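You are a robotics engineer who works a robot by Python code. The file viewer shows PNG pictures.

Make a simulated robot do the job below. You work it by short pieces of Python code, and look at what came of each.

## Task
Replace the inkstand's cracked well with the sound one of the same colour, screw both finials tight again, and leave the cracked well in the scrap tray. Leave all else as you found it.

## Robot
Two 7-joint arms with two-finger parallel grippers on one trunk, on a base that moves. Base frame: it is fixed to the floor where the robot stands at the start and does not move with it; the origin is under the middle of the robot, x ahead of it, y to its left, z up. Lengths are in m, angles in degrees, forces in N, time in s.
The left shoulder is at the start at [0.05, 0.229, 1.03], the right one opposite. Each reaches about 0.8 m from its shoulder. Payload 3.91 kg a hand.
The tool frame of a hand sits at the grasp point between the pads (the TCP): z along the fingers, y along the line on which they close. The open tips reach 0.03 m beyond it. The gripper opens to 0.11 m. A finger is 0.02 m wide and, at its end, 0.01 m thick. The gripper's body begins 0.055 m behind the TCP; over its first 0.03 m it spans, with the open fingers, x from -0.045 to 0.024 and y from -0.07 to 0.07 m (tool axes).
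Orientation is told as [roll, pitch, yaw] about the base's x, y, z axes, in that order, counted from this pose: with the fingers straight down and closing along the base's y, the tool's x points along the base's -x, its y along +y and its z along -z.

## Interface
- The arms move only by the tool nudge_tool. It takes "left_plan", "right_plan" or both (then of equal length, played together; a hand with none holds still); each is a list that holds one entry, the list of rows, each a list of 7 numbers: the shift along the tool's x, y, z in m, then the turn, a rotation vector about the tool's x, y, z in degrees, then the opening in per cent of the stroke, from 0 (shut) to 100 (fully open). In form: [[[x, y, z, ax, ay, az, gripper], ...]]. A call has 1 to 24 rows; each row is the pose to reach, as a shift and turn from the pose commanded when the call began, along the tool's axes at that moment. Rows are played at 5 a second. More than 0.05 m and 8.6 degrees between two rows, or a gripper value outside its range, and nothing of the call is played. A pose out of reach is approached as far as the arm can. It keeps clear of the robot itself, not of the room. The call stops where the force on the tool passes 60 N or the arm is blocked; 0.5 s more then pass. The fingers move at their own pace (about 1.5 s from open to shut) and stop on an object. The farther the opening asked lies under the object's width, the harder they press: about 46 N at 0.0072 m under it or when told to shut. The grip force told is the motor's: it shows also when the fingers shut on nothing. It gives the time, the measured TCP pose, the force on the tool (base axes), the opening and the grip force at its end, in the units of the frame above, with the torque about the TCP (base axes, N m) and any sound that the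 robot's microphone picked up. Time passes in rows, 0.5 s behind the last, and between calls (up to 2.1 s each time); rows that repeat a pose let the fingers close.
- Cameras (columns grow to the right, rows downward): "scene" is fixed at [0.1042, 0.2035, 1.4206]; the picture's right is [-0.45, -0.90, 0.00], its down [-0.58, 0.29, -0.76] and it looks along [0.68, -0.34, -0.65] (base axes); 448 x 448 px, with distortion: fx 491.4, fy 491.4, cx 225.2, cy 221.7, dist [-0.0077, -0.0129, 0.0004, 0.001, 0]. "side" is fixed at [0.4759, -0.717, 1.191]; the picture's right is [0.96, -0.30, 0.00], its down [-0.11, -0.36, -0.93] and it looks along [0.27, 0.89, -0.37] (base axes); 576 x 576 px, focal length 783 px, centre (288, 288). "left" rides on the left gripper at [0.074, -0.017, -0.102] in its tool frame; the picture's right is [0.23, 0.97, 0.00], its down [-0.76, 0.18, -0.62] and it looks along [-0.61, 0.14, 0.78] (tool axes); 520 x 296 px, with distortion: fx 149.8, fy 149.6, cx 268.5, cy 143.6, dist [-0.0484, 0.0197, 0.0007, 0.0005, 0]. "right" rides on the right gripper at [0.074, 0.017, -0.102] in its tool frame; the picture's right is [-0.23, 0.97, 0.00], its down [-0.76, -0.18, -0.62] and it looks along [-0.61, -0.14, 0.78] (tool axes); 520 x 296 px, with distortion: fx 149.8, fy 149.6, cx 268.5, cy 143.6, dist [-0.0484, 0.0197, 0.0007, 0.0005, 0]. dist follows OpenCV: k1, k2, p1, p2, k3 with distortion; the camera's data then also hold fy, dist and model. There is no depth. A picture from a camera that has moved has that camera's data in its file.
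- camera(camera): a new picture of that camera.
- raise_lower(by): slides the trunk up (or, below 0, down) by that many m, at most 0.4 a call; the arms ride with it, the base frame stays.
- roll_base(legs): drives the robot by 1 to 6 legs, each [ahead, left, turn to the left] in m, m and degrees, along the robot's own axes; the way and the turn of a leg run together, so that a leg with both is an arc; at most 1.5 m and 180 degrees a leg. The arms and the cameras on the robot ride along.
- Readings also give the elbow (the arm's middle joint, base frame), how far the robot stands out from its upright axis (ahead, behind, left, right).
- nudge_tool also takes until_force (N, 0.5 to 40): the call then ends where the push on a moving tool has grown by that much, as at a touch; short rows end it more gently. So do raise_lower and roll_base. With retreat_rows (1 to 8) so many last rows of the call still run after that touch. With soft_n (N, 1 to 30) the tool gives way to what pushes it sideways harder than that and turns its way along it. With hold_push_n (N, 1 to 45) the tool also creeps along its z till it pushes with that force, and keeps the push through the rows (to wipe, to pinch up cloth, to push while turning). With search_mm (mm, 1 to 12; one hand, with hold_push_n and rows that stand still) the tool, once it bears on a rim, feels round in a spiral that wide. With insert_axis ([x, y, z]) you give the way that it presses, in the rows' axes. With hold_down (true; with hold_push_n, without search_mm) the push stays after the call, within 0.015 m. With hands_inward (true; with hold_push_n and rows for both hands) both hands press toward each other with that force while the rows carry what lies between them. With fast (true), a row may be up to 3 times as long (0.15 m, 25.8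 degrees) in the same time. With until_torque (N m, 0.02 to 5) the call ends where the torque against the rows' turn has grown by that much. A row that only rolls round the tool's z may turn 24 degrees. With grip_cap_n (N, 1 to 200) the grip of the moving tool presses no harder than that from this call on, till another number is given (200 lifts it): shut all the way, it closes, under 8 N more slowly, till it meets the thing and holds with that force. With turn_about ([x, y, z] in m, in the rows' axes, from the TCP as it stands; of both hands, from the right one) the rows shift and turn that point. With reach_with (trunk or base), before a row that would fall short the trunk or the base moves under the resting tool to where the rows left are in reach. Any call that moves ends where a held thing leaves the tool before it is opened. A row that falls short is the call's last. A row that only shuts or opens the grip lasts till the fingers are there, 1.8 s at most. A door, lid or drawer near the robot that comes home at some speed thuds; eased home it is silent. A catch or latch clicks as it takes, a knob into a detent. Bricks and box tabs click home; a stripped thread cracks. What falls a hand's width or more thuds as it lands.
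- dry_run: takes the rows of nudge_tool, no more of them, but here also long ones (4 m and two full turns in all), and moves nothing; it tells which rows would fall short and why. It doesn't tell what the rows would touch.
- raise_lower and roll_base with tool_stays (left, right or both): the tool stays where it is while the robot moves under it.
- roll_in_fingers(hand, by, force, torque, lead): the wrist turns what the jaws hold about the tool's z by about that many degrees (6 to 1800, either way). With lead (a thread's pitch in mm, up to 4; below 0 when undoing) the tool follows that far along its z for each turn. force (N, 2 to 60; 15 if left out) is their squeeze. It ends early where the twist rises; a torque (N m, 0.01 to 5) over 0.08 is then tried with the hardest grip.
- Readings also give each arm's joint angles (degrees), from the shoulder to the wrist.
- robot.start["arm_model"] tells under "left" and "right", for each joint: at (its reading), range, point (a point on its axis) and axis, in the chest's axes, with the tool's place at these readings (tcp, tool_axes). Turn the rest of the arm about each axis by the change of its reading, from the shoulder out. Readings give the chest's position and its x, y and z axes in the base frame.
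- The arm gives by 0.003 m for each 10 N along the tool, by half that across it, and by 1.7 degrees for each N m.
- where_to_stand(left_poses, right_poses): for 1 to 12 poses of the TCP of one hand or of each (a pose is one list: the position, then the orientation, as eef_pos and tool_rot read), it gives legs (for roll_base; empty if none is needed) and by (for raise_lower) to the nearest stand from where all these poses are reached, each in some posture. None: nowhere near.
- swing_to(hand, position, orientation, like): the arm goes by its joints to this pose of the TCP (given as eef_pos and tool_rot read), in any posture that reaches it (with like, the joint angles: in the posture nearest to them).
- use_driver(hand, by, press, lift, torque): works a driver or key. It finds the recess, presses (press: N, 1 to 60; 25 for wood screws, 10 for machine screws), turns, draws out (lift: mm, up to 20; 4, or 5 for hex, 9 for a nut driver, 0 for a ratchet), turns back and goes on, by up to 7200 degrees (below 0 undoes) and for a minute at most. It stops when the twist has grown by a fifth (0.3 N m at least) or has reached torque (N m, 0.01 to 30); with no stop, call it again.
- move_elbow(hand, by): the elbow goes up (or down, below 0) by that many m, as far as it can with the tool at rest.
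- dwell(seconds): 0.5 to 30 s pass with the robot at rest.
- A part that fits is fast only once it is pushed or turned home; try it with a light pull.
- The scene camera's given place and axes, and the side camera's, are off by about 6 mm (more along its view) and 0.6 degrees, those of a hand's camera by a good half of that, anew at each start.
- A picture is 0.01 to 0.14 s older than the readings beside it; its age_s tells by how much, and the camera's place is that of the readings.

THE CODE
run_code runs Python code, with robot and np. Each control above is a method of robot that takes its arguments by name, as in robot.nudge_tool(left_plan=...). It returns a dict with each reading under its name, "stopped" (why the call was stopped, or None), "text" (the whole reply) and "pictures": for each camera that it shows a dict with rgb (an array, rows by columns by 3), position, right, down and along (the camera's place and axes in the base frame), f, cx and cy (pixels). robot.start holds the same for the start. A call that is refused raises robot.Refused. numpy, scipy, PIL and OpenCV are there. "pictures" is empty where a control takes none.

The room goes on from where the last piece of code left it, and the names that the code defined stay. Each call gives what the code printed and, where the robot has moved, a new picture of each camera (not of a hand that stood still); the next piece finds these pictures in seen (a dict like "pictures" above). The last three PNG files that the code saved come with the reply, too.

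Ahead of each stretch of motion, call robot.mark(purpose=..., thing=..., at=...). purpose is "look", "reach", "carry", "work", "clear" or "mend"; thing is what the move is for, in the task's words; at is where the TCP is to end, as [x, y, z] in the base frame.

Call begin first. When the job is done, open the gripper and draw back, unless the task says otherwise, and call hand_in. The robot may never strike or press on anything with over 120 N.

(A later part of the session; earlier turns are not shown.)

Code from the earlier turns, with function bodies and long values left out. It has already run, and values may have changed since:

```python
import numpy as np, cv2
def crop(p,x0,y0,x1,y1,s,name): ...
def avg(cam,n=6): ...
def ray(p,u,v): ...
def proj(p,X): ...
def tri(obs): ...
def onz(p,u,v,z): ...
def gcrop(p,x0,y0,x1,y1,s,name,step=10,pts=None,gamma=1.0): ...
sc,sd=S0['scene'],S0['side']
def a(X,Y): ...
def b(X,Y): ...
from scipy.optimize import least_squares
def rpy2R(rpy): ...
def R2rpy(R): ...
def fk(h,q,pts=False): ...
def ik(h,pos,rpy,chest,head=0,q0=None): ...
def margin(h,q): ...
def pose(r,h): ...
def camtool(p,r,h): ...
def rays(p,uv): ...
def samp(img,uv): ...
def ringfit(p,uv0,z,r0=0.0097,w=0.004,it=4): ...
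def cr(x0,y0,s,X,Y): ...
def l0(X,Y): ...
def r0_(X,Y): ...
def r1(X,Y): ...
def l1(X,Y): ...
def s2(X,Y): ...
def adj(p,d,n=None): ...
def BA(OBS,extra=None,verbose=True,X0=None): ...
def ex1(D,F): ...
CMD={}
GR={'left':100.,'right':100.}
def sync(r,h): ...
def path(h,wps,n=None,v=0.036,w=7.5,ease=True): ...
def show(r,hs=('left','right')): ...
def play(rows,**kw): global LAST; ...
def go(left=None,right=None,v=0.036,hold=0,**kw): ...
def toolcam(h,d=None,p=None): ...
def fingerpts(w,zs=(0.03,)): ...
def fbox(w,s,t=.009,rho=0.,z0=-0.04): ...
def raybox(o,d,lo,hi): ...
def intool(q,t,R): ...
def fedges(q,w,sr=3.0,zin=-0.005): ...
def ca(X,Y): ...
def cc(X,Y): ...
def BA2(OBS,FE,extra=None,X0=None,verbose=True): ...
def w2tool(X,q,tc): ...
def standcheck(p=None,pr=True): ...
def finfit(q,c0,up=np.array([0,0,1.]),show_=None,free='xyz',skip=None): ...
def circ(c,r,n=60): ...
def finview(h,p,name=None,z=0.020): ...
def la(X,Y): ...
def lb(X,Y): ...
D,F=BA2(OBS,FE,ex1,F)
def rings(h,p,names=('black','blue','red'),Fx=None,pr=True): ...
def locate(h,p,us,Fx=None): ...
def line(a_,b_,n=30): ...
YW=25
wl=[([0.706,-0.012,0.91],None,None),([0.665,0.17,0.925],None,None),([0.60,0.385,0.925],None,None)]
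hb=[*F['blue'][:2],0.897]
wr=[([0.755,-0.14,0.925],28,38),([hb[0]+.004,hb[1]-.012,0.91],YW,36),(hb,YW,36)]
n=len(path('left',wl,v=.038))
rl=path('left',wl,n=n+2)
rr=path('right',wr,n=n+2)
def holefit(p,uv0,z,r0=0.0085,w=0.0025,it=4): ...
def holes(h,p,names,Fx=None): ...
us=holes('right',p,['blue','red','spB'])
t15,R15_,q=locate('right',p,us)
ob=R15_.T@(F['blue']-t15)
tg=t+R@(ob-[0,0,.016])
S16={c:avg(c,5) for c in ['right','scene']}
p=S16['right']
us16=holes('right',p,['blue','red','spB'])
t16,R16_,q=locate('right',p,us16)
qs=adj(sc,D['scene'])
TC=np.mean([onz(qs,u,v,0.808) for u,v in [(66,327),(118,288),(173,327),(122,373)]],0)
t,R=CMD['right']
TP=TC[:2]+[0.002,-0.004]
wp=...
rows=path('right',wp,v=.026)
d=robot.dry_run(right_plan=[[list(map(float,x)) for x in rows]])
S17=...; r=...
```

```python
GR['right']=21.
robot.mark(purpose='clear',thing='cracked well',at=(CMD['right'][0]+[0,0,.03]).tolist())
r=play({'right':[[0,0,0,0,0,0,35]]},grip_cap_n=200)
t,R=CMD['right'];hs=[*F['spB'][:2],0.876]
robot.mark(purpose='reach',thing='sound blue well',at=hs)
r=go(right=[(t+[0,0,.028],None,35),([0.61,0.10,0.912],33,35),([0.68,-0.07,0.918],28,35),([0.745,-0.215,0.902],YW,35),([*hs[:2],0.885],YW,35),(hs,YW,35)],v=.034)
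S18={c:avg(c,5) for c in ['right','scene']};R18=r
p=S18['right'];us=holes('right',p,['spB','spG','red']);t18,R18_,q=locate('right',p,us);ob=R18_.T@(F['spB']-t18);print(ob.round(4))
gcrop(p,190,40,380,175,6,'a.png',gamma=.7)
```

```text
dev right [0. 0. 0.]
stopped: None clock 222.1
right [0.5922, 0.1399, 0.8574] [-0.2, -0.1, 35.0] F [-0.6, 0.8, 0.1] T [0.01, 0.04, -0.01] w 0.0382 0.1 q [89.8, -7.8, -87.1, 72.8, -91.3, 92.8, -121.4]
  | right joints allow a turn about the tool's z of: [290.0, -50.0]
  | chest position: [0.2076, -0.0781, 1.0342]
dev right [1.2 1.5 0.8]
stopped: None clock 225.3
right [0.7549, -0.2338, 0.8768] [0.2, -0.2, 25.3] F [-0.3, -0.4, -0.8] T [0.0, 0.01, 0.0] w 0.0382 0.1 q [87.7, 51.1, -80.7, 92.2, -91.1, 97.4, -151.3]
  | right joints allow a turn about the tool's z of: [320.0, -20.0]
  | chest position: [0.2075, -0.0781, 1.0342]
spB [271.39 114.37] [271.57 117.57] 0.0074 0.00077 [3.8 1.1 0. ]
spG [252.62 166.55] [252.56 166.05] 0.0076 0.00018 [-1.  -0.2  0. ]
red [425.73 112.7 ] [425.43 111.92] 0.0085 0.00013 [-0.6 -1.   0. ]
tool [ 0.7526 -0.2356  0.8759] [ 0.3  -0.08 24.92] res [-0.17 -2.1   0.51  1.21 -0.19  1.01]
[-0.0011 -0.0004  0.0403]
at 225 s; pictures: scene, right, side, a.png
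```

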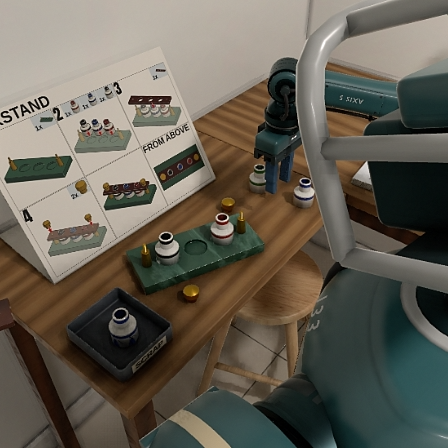

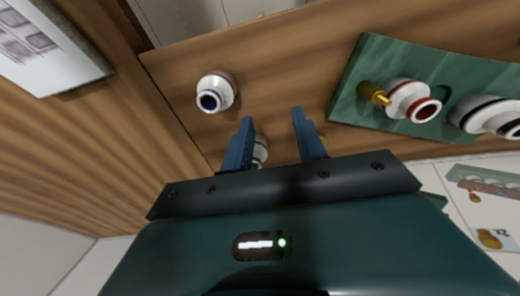

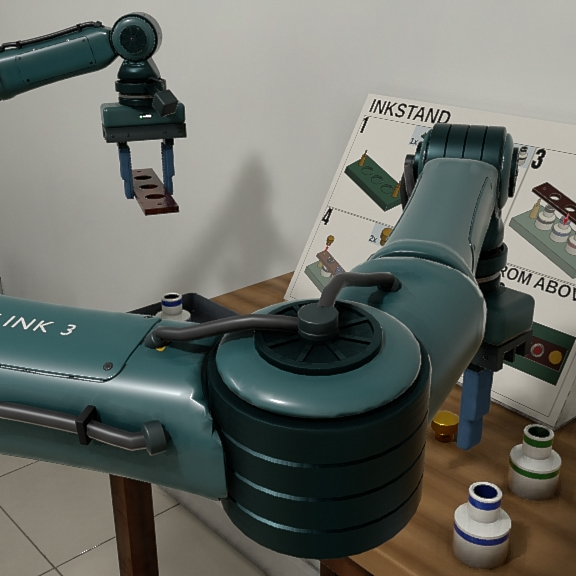

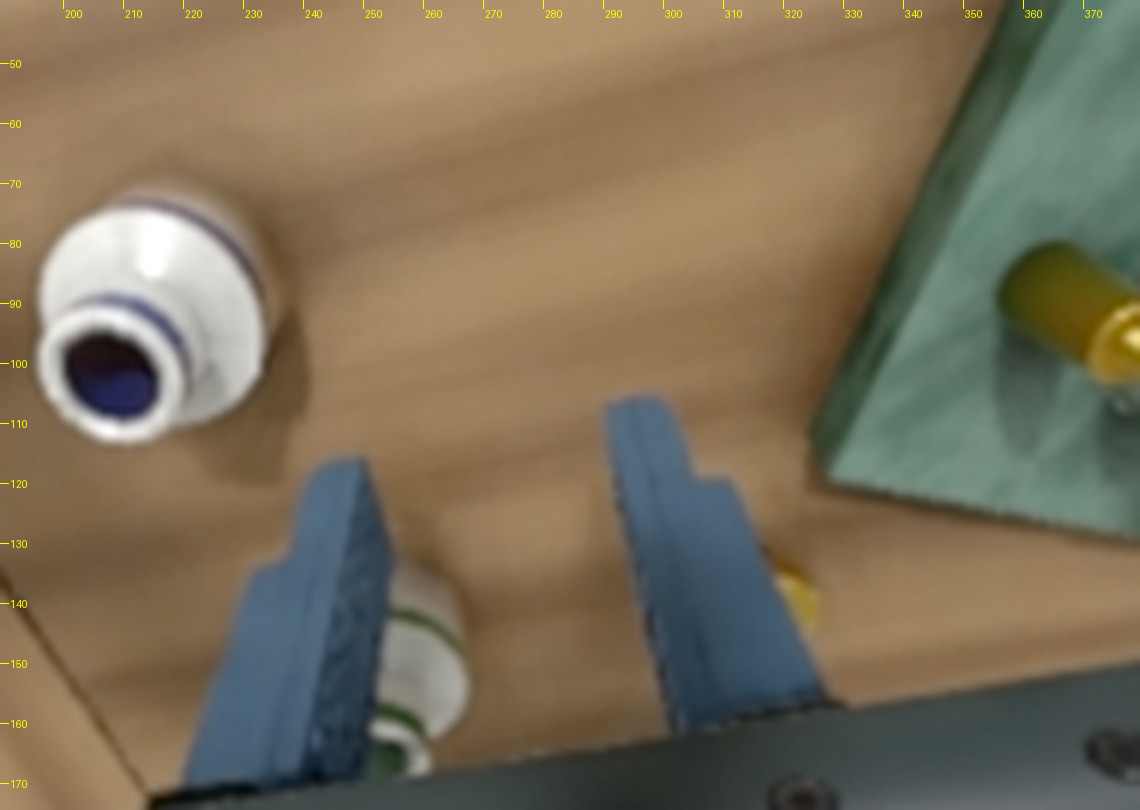

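```python
S18['side']=avg('side',5)
qs,qd,qr=adj(S18['scene'],D['scene']),adj(S18['side'],D['side']),adj(S18['right'],D['right'])
z=F['spB'][2]
ur=holefit(qr,(208,101.5),z);us_=holefit(qs,(303.5,181),z);ud=holefit(qd,(485,491),z)
print(ur,us_,ud)
for q_,u in[(qr,ur),(qs,us_),(qd,ud)]: print(onz(q_,*u[0],z).round(4))
print(tri([(qr,*ur[0]),(qs,*us_[0]),(qd,*ud[0])]))
for f in ['black','red','spG']:
    o=[]
    for S in (S17,S18):
        q_=adj(S['scene'],D['scene']);u=holefit(q_,proj(q_,F[f])[0],F[f][2]);o.append(((onz(q_,*u[0],F[f][2])-F[f])*1000).round(1))
    print(f,o)
gcrop(S18['side'],400,390,576,576,5.5,'a.png',gamma=.7)
gcrop(S18['scene'],170,140,340,290,6,'b.png',gamma=.7)
print(R18['text'])
```

```text
(array([208.08757761, 102.23480548]), np.float64(0.008551584446842253), 0.0001265770561529535) (array([305.02662665, 180.84897717]), np.float64(0.008540526264281584), 0.0003232475523283939) (array([485.0319068 , 491.09944704]), np.float64(0.008685427853230706), 0.00016843209517764787)
[ 0.7534 -0.302   0.8356]
[ 0.7541 -0.3016  0.8356]
[ 0.7545 -0.3019  0.8356]
(array([ 0.7541292 , -0.30193267,  0.8354346 ]), [0.0005795663049240117, 0.0002721282666522238, 0.0004120576617626709])
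black [array([0.2, 0. , 0. ]), array([ 0.1, -0.1,  0. ])]
red [array([-0.1,  0.1,  0. ]), array([-0.2,  0. ,  0. ])]
spG [array([5.1, 0.8, 0. ]), array([-0.1, -0.1,  0. ])]
clock: 225.3
left_eef_pos: [0.6028, 0.3869, 0.9273]
left_tool_rot: [-0.2, -0.2, 91.0]
left_force: [1.1, 0.4, -0.7]
left_torque: [0.0, 0.0, 0.01]
left_grip_width: 0.0447
left_finger_force: 27.1
left_joint angles: [91.6, 59.0, -77.0, 87.8, 90.0, -104.2, 106.7]
left_elbow: [0.3167, 0.4481, 1.0416]
right_eef_pos: [0.7549, -0.2338, 0.8768]
right_tool_rot: [0.2, -0.2, 25.3]
right_force: [-0.3, -0.4, -0.8]
right_torque: [0.0, 0.01, 0.0]
right_grip_width: 0.0382
right_finger_force: 0.1
right_joint angles: [87.7, 51.1, -80.7, 92.2, -91.1, 97.4, -151.3]
right_elbow: [0.5607, -0.4648, 1.027]
right joints allow a turn about the tool's z of: [320.0, -20.0]
trunk travel left (down, up): [-0.254, 0.249]
robot x, y, heading: [0.2055, -0.0801, 12.8]
stands out: [0.551, 0.295, 0.549, 0.524]
chest position: [0.2075, -0.0781, 1.0342]
chest axes: [[0.974, 0.2264, 0.0], [-0.2264, 0.974, -0.0001], [0.0, 0.0001, 1.0]]
at 225 s; pictures: a.png, b.png
```

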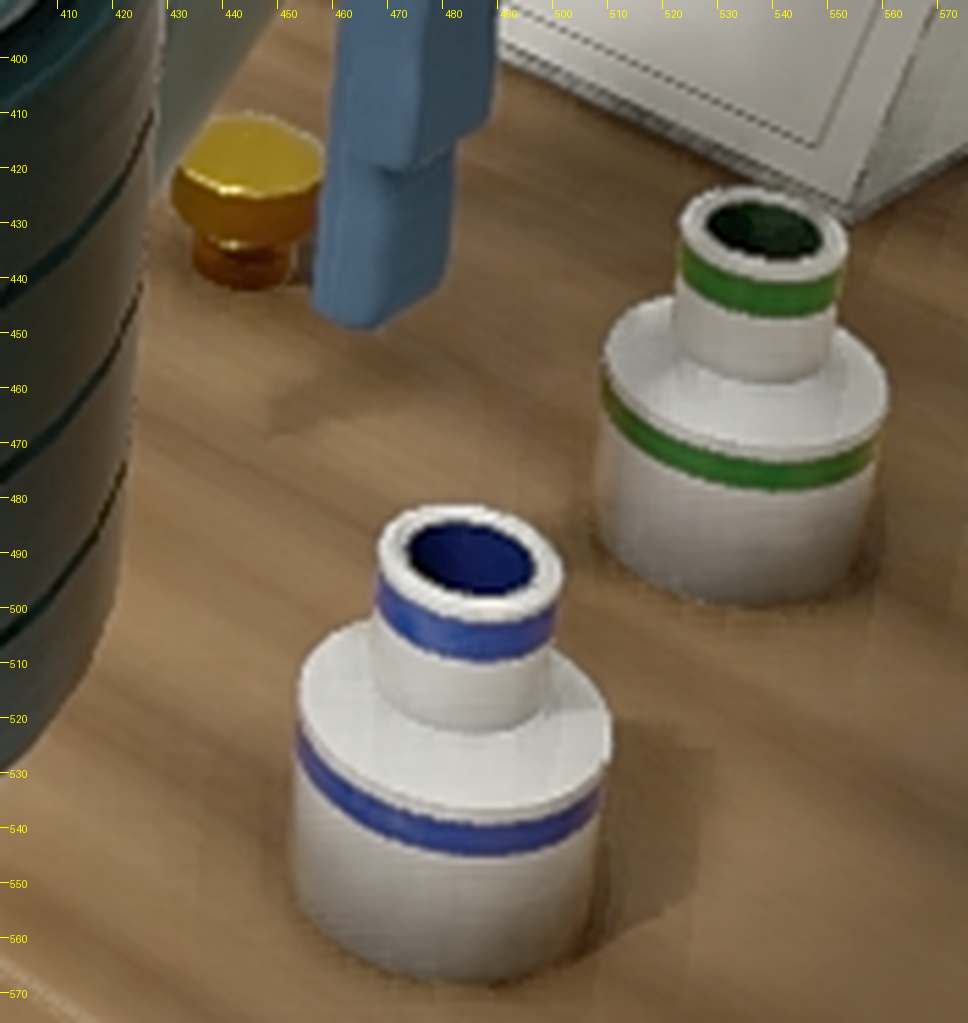

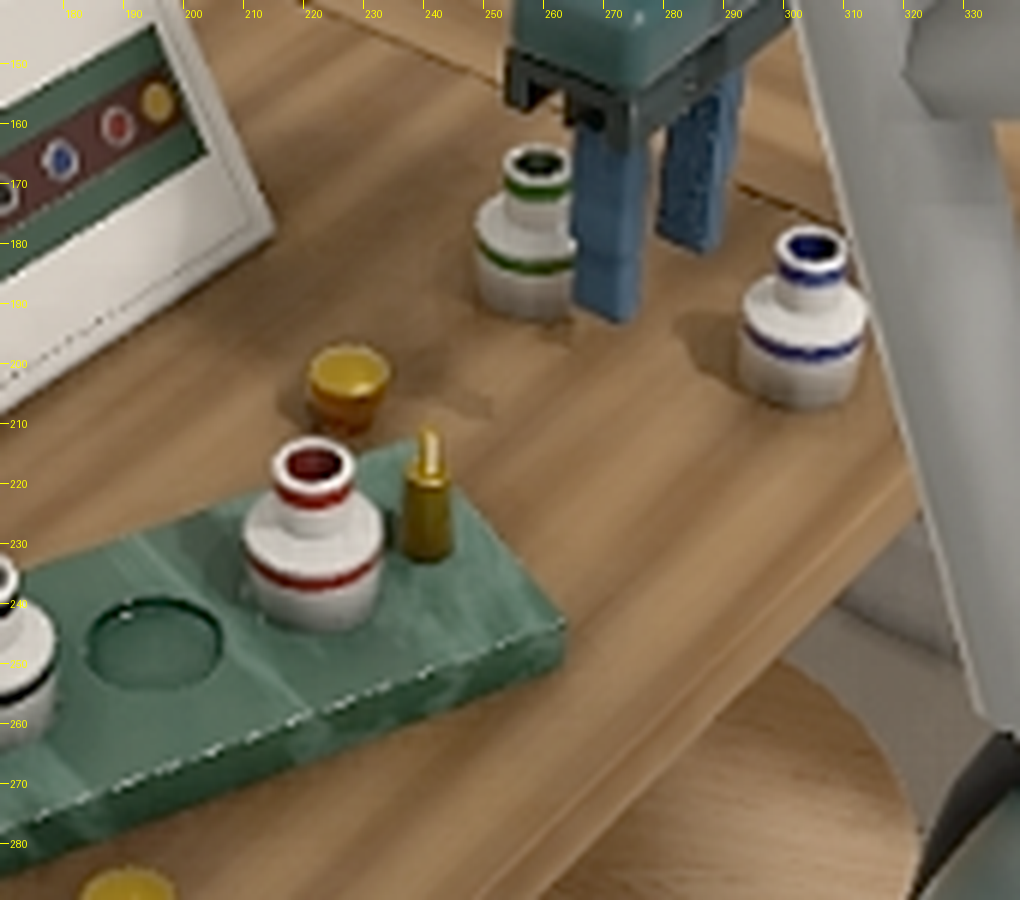

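```python
F['spB']=np.array([0.7539,-0.3019,F['spB'][2]])
t,R=CMD['right'];hs=[F['spB'][0]-.001,F['spB'][1]-.0005,0.875]
robot.mark(purpose='mend',thing='sound blue well',at=hs)
r=go(right=[([0.7535,-0.27,0.880],23,35),(hs,22,35)],v=.02)
S19={c:avg(c,5) for c in ['right','scene']};R19=r
p=S19['right'];us=holes('right',p,['spB','spG','red']);t19,R19_,q=locate('right',p,us);ob=R19_.T@(F['spB']-t19);print(ob.round(4))
gcrop(p,190,40,380,175,6,'a.png',gamma=.7)
```

```text
dev right [-1.2  1.4 -0.1]
stopped: None clock 226.6
right [0.7517, -0.301, 0.8749] [0.1, -0.2, 22.1] F [0.1, 0.1, 0.6] T [0.01, 0.0, 0.0] w 0.0382 0.1 q [86.6, 60.4, -79.8, 94.0, -91.1, 97.0, -155.7]
  | right joints allow a turn about the tool's z of: [320.0, -10.0]
  | chest position: [0.2077, -0.078, 1.0342]
spB [270.91 116.88] [270.2 117.1] 0.0086 0.00016 [ 0.4 -0.7  0. ]
spG [300.54 173.5 ] [301.32 173.67] 0.0085 0.00071 [0.2 1.3 0. ]
red [496.46 117.  ] [496.22 116.44] 0.0085 0.00029 [-0.5 -0.9  0. ]
tool [ 0.7518 -0.3015  0.8736] [ 0.25 -0.29 22.08] res [ 0.48 -0.03 -0.77 -0.09  0.07  0.08]
[-0.0016 -0.0013  0.038 ]
at 227 s; pictures: scene, right, side, a.png
```

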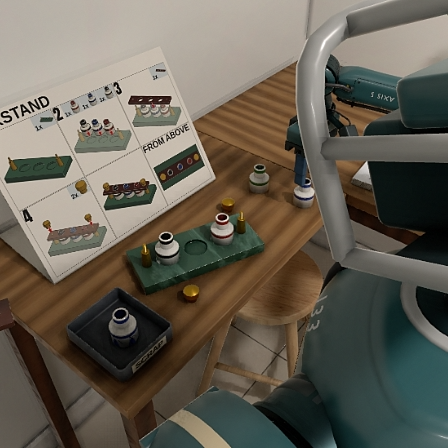

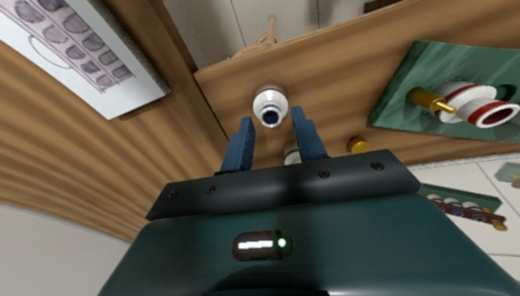

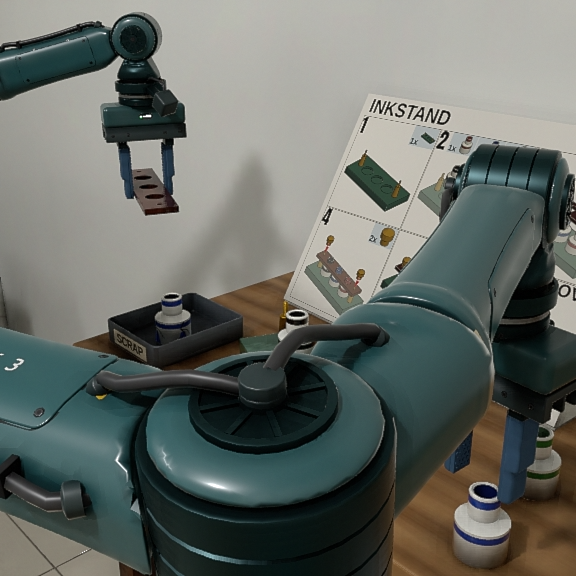

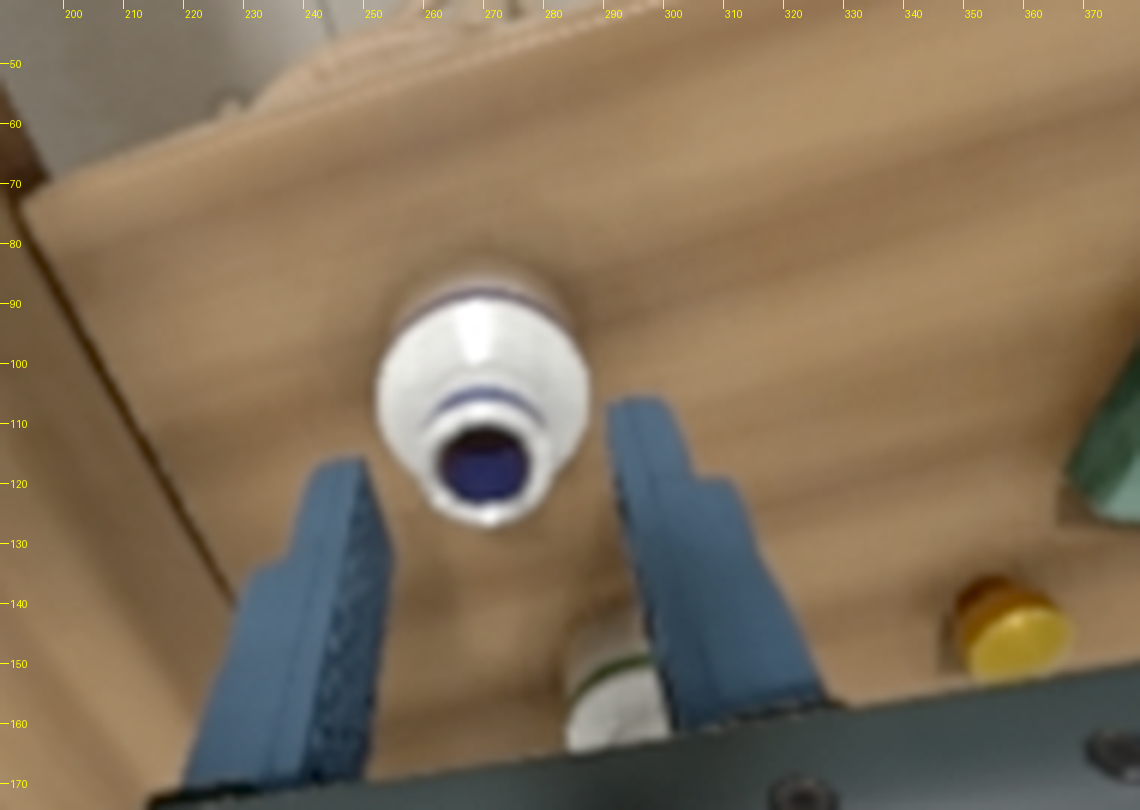

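```python
t,R=CMD['right'];o=np.array([-0.0009,-0.0017,0.0222]);tg=t+R@o
robot.mark(purpose='reach',thing='sound blue well',at=tg.tolist())
rows=path('right',[(t+R@np.array([o[0],o[1],.008]),None,33),(tg,None,30)],n=4);rows+=[rows[-1][:6]+[10]]
r=play({'right':rows},grip_cap_n=15)
S20={c:avg(c,5) for c in ['right','scene','side']};R20=r
p=S20['right'];us20=holes('right',p,['spB','red']);print(us16)
tc=toolcam('right',D['right'],p)
for zt in (.015,.016,.017): print(zt,holefit(tc,us20['spB'],zt)[1],onz(tc,*us20['spB'],zt).round(4),holefit(toolcam('right',D['right'],S16['right']),us16['blue'],zt)[1])
gcrop(p,190,40,380,175,6,'a.png',gamma=.7)
gcrop(S20['side'],420,430,576,576,6,'b.png',gamma=.7)
```

```text
dev right [ 0.2  1.9 -0.4]
stopped: None clock 228.6
right [0.7546, -0.3017, 0.8524] [0.0, 0.1, 22.2] F [0.6, -0.4, 0.7] T [-0.01, -0.03, 0.0] w 0.0235 12.9 q [84.3, 60.2, -80.7, 93.3, -92.6, 94.7, -156.2]
  | right joints allow a turn about the tool's z of: [320.0, -10.0]
  | chest position: [0.2076, -0.0781, 1.0342]
spB [272.43 125.59] [272.13 126.45] 0.0087 0.00015 [ 1.  -0.1  0. ]
red [551.67 125.78] [552.71 125.17] 0.0064 0.00068 [-0.5 -0.2  0. ]
{'blue': array([271.77857282, 124.52712698]), 'red': array([211.88028909, 115.49029341]), 'spB': array([ 81.75836965, 119.34376062])}
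0.015 0.008718821210611977 [0.0008 0.0004 0.015 ] 0.008639061920105884
0.016 0.008791787211384254 [0.0002 0.0003 0.016 ] 0.008711236988723128
0.017 0.008864708660674911 [-0.0004  0.0002  0.017 ] 0.008783305695146505
at 229 s; pictures: scene, right, side, a.png, b.png
```

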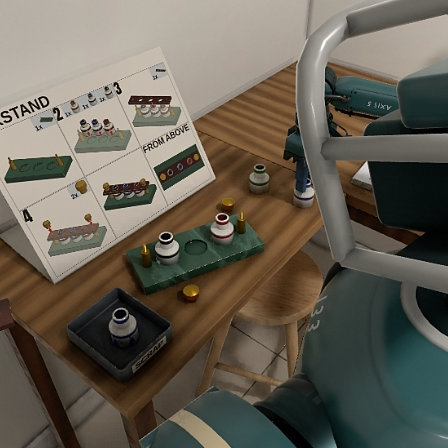

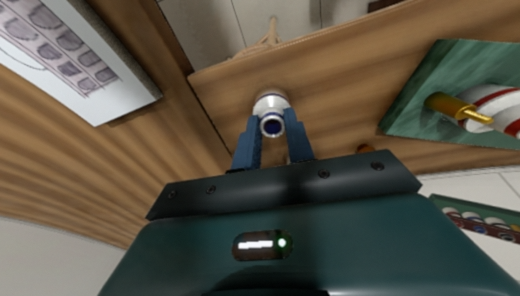

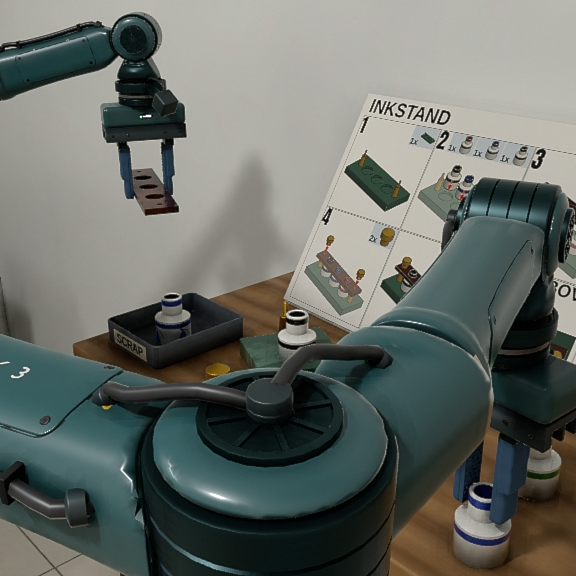

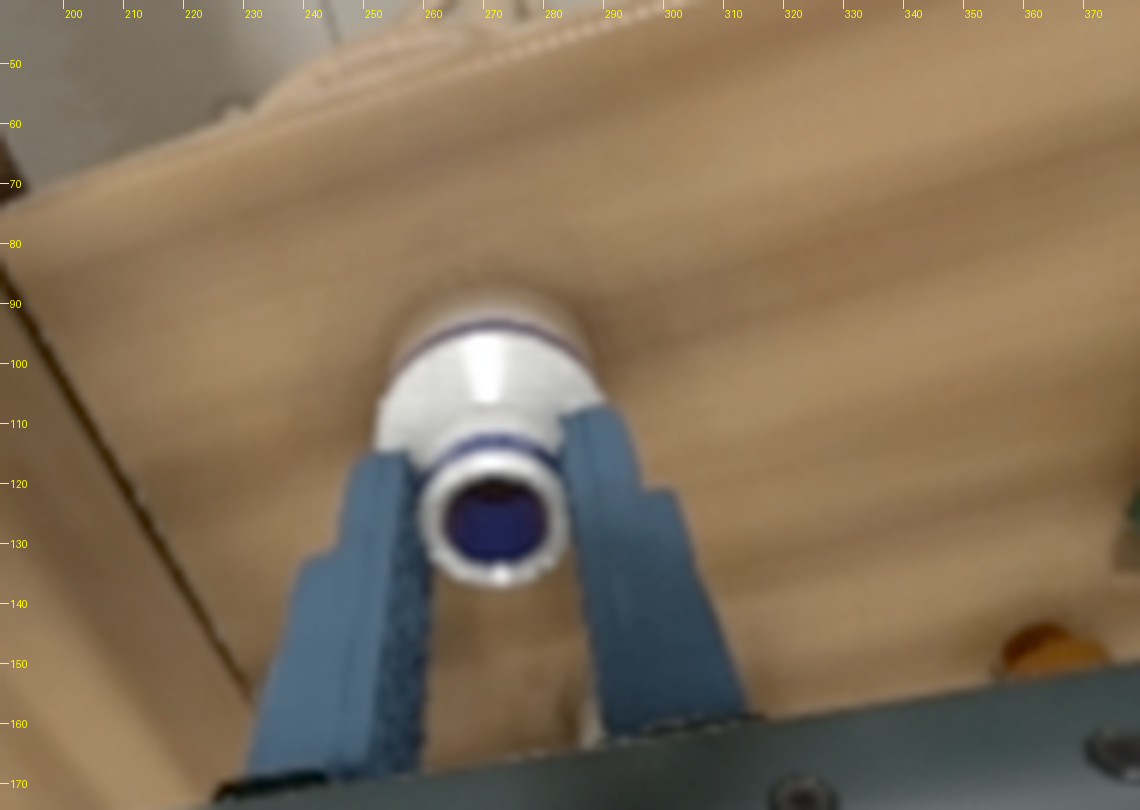

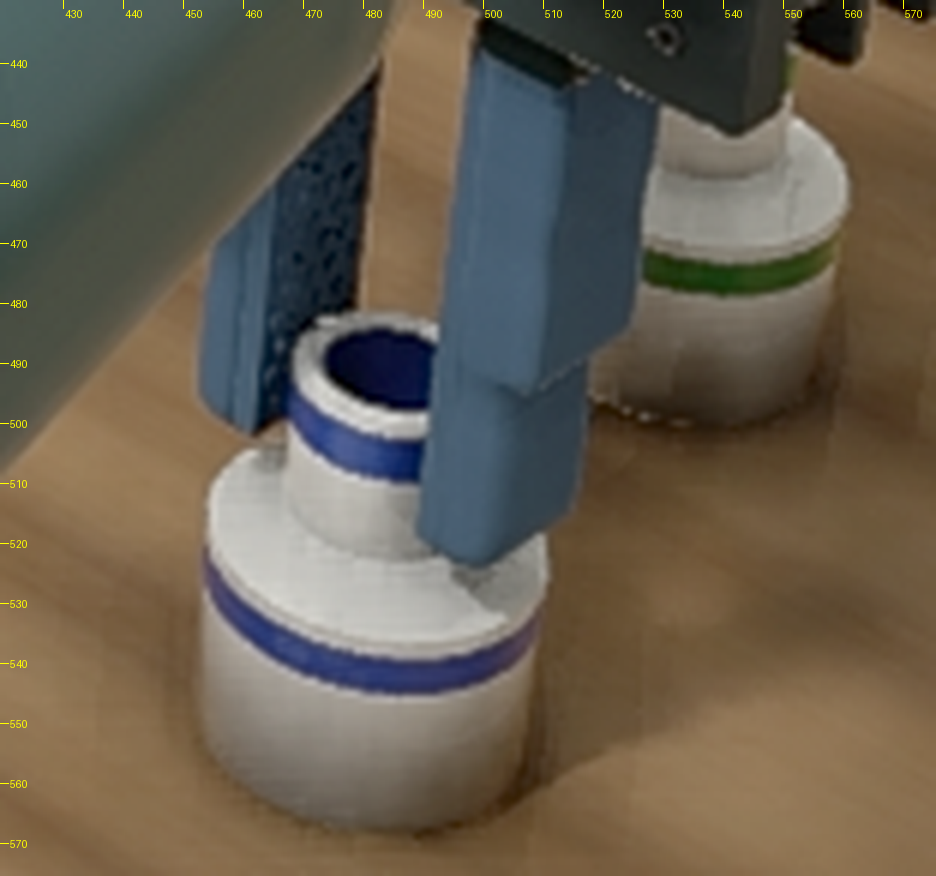

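```python
t,R=CMD['right'];B=F['blue'][:2]
wp=[(t+[0,0,.022],None,None),([0.745,-0.25,0.925],23,None),([0.725,-0.16,0.944],24,None),([B[0]+.001,B[1]-.02,0.942],YW,None),([*B,0.918],YW,None),([*B,0.879],YW,None)]
rows=path('right',wp,v=.028);rows=rows
R_=CMD['right'][1];print(np.round([t+R_@np.array(x[:3]) for x in rows],3))
robot.mark(purpose='carry',thing='sound blue well',at=[*B,0.868])
r=play({'right':rows})
S21={c:avg(c,5) for c in ['right','scene','side']};R21=r
def wellcheck(S):
    p=S['right'];us=holes('right',p,['red','black','spG']);t_,R_,q=locate('right',p,{k:us[k] for k in('red','black')})
    tc=toolcam('right',D['right'],p);u=holefit(tc,(272,126),.016);w=onz(tc,*u[0],.016);print('held',u,w.round(4))
    top=t_+R_@w;bot=t_+R_@(w+[0,0,.0555]);print('top',top.round(4),'bottom',bot.round(4),'err',((bot-F['blue'])[:2]*1000).round(1))
    return top,bot,q
top,bot,q=wellcheck(S21)
gcrop(S21['right'],190,40,380,175,6,'a.png',gamma=.7,pts=proj(q,circ(np.r_[B,.8013],.0225)))
gcrop(S21['scene'],150,200,240,280,11,'b.png',gamma=.7)
```

```text
[[ 0.754 -0.304  0.87 ]
 [ 0.754 -0.3    0.888]
 [ 0.751 -0.281  0.907]
 [ 0.746 -0.255  0.923]
 [ 0.741 -0.229  0.932]
 [ 0.733 -0.199  0.94 ]
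 [ 0.726 -0.168  0.944]
 [ 0.721 -0.135  0.944]
 [ 0.716 -0.102  0.944]
 [ 0.713 -0.073  0.943]
 [ 0.711 -0.05   0.939]
 [ 0.71  -0.036  0.917]
 [ 0.71  -0.036  0.897]
 [ 0.71  -0.036  0.879]]
dev right [ 1.2 -0.6  0.7]
stopped: None clock 231.9
right [0.7116, -0.037, 0.8797] [-0.1, 0.2, 25.0] F [-0.4, -0.6, 0.1] T [0.0, 0.02, -0.01] w 0.0235 13.1 q [90.5, 22.4, -83.8, 84.5, -90.1, 96.5, -129.8]
  | right joints allow a turn about the tool's z of: [300.0, -40.0]
  | chest position: [0.2058, -0.0779, 1.0302]
red [216.99 110.64] [216.75 110.52] 0.0086 0.00017 [-0.1 -0.2  0. ]
black [324.51 128.68] [323.88 128.52] 0.0086 0.00014 [-0.  -0.7  0. ]
spG [116.87 164.84] [116.8  164.98] 0.0079 0.00043 [ 0.3 -0.2  0. ]
tool [ 0.7119 -0.0369  0.8786] [1.000e-02 5.000e-02 2.505e+01] res [-0.02  0.01  0.04  0.  ]
held (array([272.12323793, 126.53309841]), np.float64(0.008711742658362664), 0.0001296550741191297) [0.0001 0.0003 0.016 ]
top [ 0.7117 -0.0367  0.8626] bottom [ 0.7117 -0.0367  0.8071] err [ 1.2 -0.4]
at 232 s; pictures: scene, right, side, a.png, b.png
```

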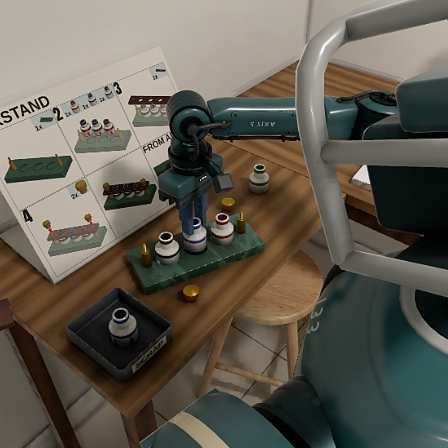

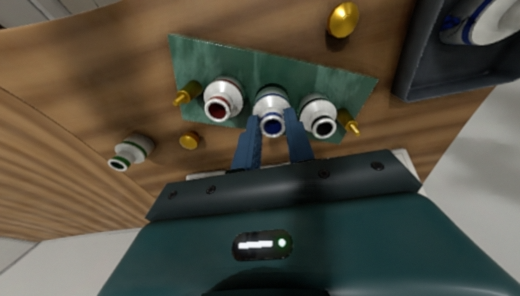

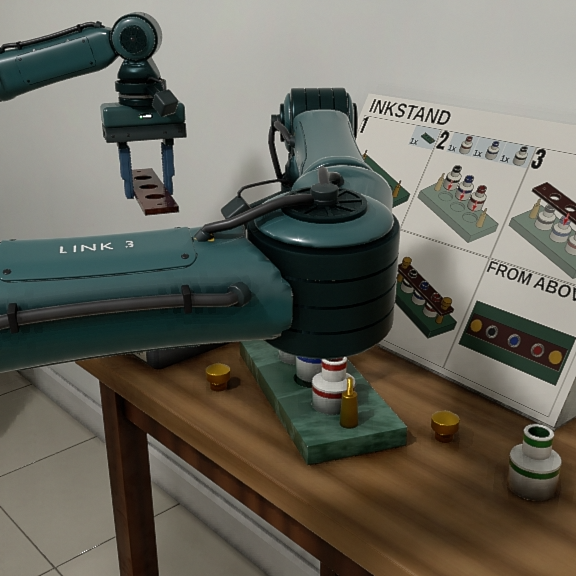

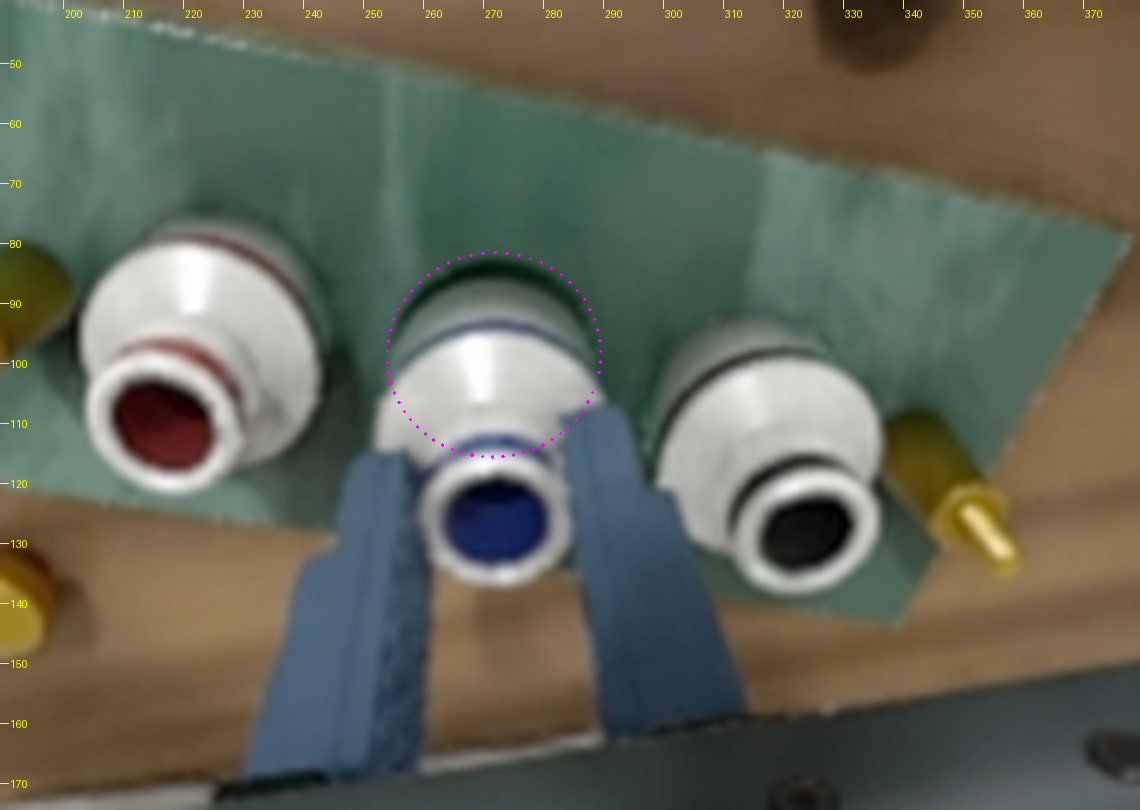

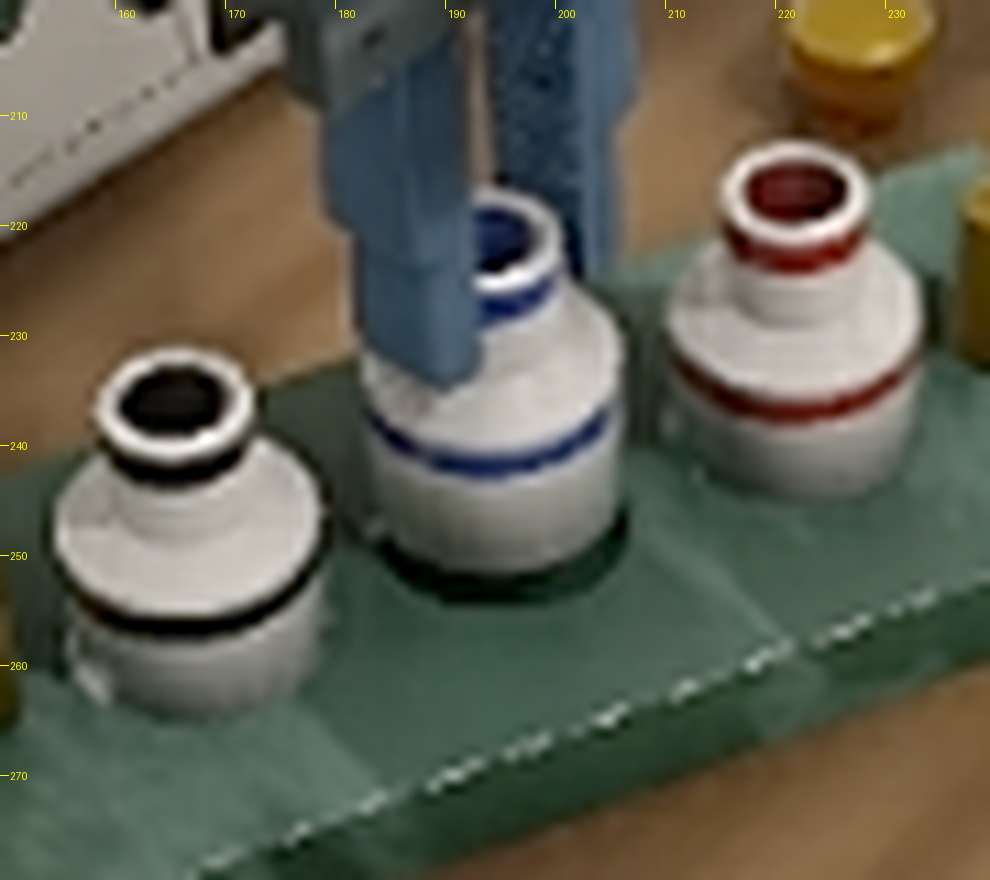

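```python
t,R=CMD['right'];c=np.array([-0.0013,0.0004,0])
robot.mark(purpose='carry',thing='sound blue well',at=[*B,0.868])
rows=[[*(R.T@(c+[0,0,-dz])),0,0,0,10] for dz in (.001,.003,.005,.007,.009,.011,.013,.015,.017)]
r=play({'right':rows},until_force=3)
S22={c:avg(c,5) for c in ['right','scene','side']};R22=r
top,bot,q=wellcheck(S22)
gcrop(S22['right'],190,40,380,175,6,'a.png',gamma=.7)
gcrop(S22['scene'],150,200,240,280,11,'b.png',gamma=.7)
```

```text
resync right [0.9 0.1 7.1]
stopped: stopped in row 8 (right hand): the force on the tool changed by as much as was asked; the commanded pose now lies on the row's line, as far along as the tool got clock 233.9
right [0.71, -0.0359, 0.8691] [-0.1, 0.2, 25.0] F [0.4, -0.5, 0.6] T [-0.04, -0.01, 0.0] w 0.0235 12.8 q [89.6, 22.5, -84.3, 85.2, -90.8, 95.5, -129.3]
  | right joints allow a turn about the tool's z of: [300.0, -40.0]
  | chest position: [0.2058, -0.0779, 1.0302]
  | stopped in row 8 (right hand): the force on the tool changed by as much as was asked; the commanded pose now lies on the row's line, as far along as the tool got
red [213.78 120.07] [212.65 117.86] 0.0086 0.00011 [-2.2 -1.   0. ]
black [325.82 138.07] [325.08 136.17] 0.0085 0.00014 [-2.  -1.8  0. ]
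spG [112.23 172.35] [111.1  171.44] 0.0079 0.00043 [-1.9 -0.7  0. ]
tool [ 0.7094 -0.036   0.868 ] [-0.04  0.06 25.03] res [ 0.02  0.07  0.01 -0.01]
held (array([272.13876699, 126.53974354]), np.float64(0.008701721377051193), 0.00012291332700135014) [0.0001 0.0003 0.016 ]
top [ 0.7092 -0.0359  0.852 ] bottom [ 0.7092 -0.0359  0.7965] err [-1.2  0.5]
at 234 s; pictures: scene, right, side, a.png, b.png
```

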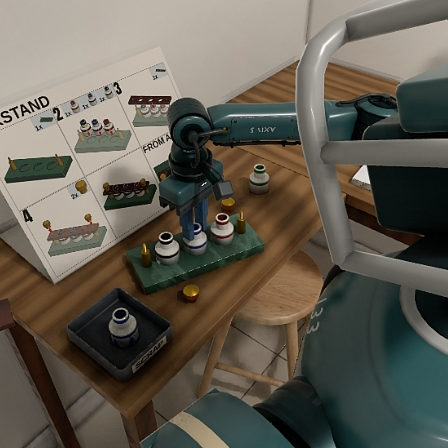

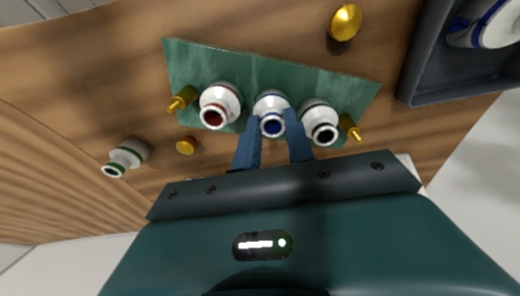

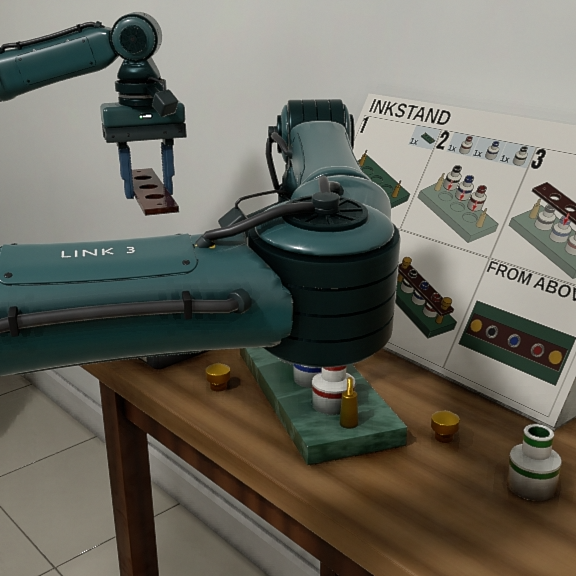

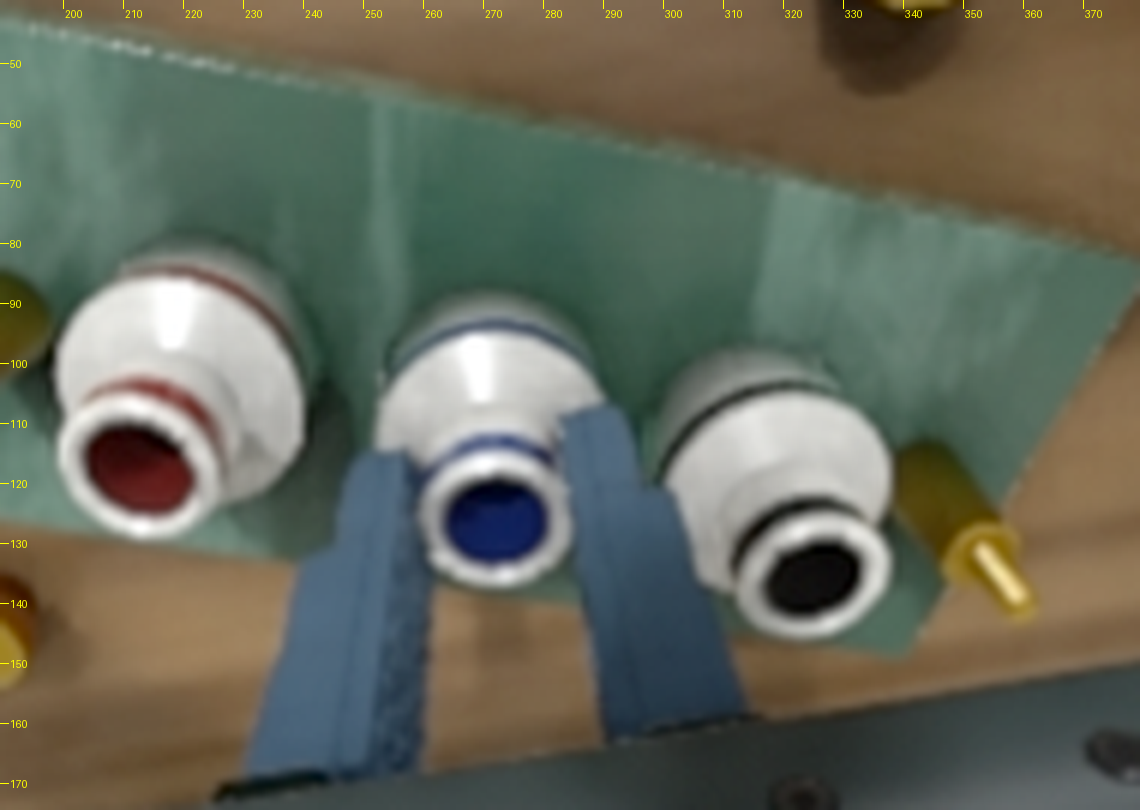

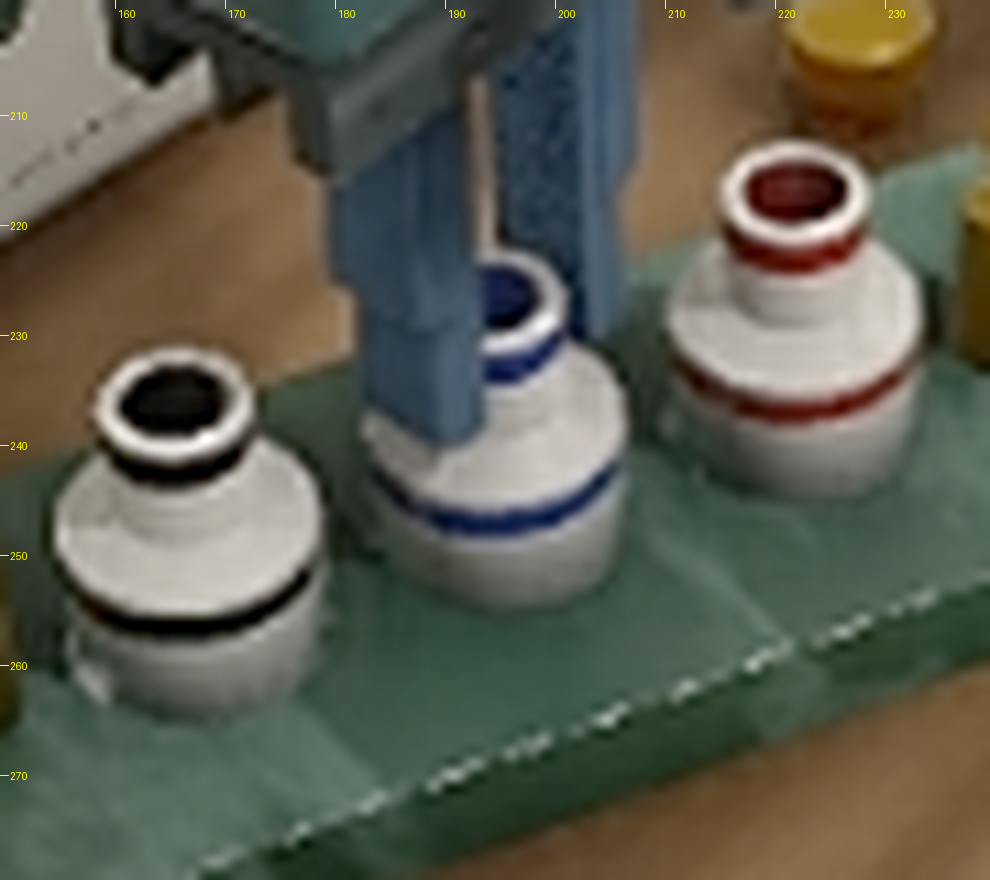

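```python
def midoff(p):
    us=holes('right',p,['red','black']);t_,R_,q=locate('right',p,us)
    P={k:onz(q,*holefit(q,proj(q,F[k])[0],F[k][2])[0],F[k][2]) for k in('red','blue','black')}
    e=P['blue']-(P['red']+P['black'])/2;print('blue - mid (mm)',(e*1000).round(2));return e
e0=midoff(S16['right']);e=midoff(S22['right'])
t,R=CMD['right']
robot.mark(purpose='work',thing='sound blue well',at=[*B,0.868])
r=play({'right':[[*(R.T@(-(e-e0*.5)*.9)),0,0,0,10]]})
S23={c:avg(c,5) for c in ['right']};R23=r;e=midoff(S23['right'])
```

```text
red [212.06 116.81] [211.88 115.49] 0.0086 0.0002 [-1.4 -0.1  0. ]
black [325.54 134.91] [325.3  133.77] 0.0086 0.00016 [-1.2 -0.8  0. ]
tool [ 0.7117 -0.0353  0.8685] [-0.11 -0.22 24.85] res [-0.01  0.05  0.02 -0.01]
blue - mid (mm) [-0.5   0.62 -0.05]
red [213.78 120.07] [212.65 117.86] 0.0086 0.00011 [-2.2 -1.   0. ]
black [325.82 138.07] [325.08 136.17] 0.0085 0.00014 [-2.  -1.8  0. ]
tool [ 0.7094 -0.036   0.868 ] [-0.04  0.06 25.03] res [ 0.02  0.07  0.01 -0.01]
blue - mid (mm) [-0.96  0.6  -0.05]
dev right [-0.6  0.3 -0. ]
stopped: None clock 234.1
right [0.71, -0.0359, 0.8691] [-0.1, 0.2, 25.0] F [-0.7, 0.4, -0.1] T [-0.02, -0.02, 0.02] w 0.0235 12.7 q [89.6, 22.5, -84.3, 85.2, -90.8, 95.5, -129.3]
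  | right joints allow a turn about the tool's z of: [300.0, -40.0]
  | chest position: [0.2058, -0.0778, 1.0302]
red [213.76 120.07] [212.66 117.87] 0.0086 0.00011 [-2.2 -1.   0. ]
black [325.8  138.07] [325.09 136.17] 0.0085 0.00014 [-2.  -1.7  0. ]
tool [ 0.7094 -0.036   0.868 ] [-0.04  0.06 25.04] res [ 0.02  0.07  0.01 -0.  ]
blue - mid (mm) [-0.97  0.6  -0.05]
at 234 s; pictures: scene, side
```

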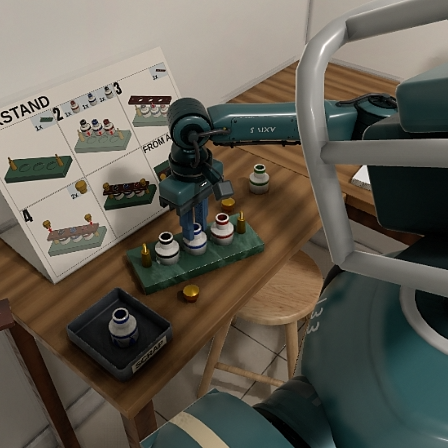

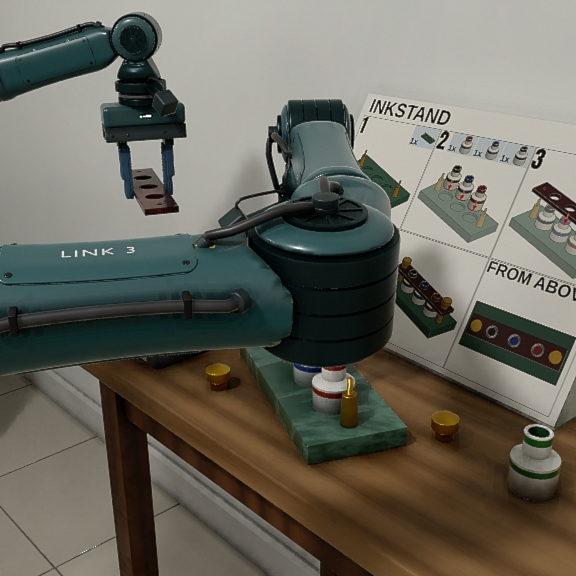

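```python
t,R=CMD['right']
x=[*(R.T@np.array([0.0007,-0.0006,0.0002])),0,0,0,10]
r=play({'right':[x,x]})
S23={c:avg(c,5) for c in ['right']};R23=r;e=midoff(S23['right'])
```

```text
dev right [-1.4  0.1 -1. ]
stopped: None clock 234.6
right [0.7099, -0.0367, 0.8683] [-0.1, 0.2, 25.0] F [0.0, 0.4, -0.7] T [0.01, 0.01, -0.01] w 0.0235 12.9 q [89.5, 22.5, -84.3, 85.0, -90.8, 95.5, -129.5]
  | right joints allow a turn about the tool's z of: [300.0, -40.0]
  | chest position: [0.2057, -0.0778, 1.0302]
red [212.6  119.87] [213.08 117.12] 0.0084 0.00013 [-3.   0.5  0. ]
black [326.43 138.17] [325.75 135.38] 0.0084 0.00014 [-3.  -2.2  0. ]
tool [ 0.7104 -0.0364  0.868 ] [ 0.05  0.03 25.07] res [-0.07  0.01  0.08  0.09]
blue - mid (mm) [ 0.    0.26 -0.05]
at 235 s; pictures: scene, side
```

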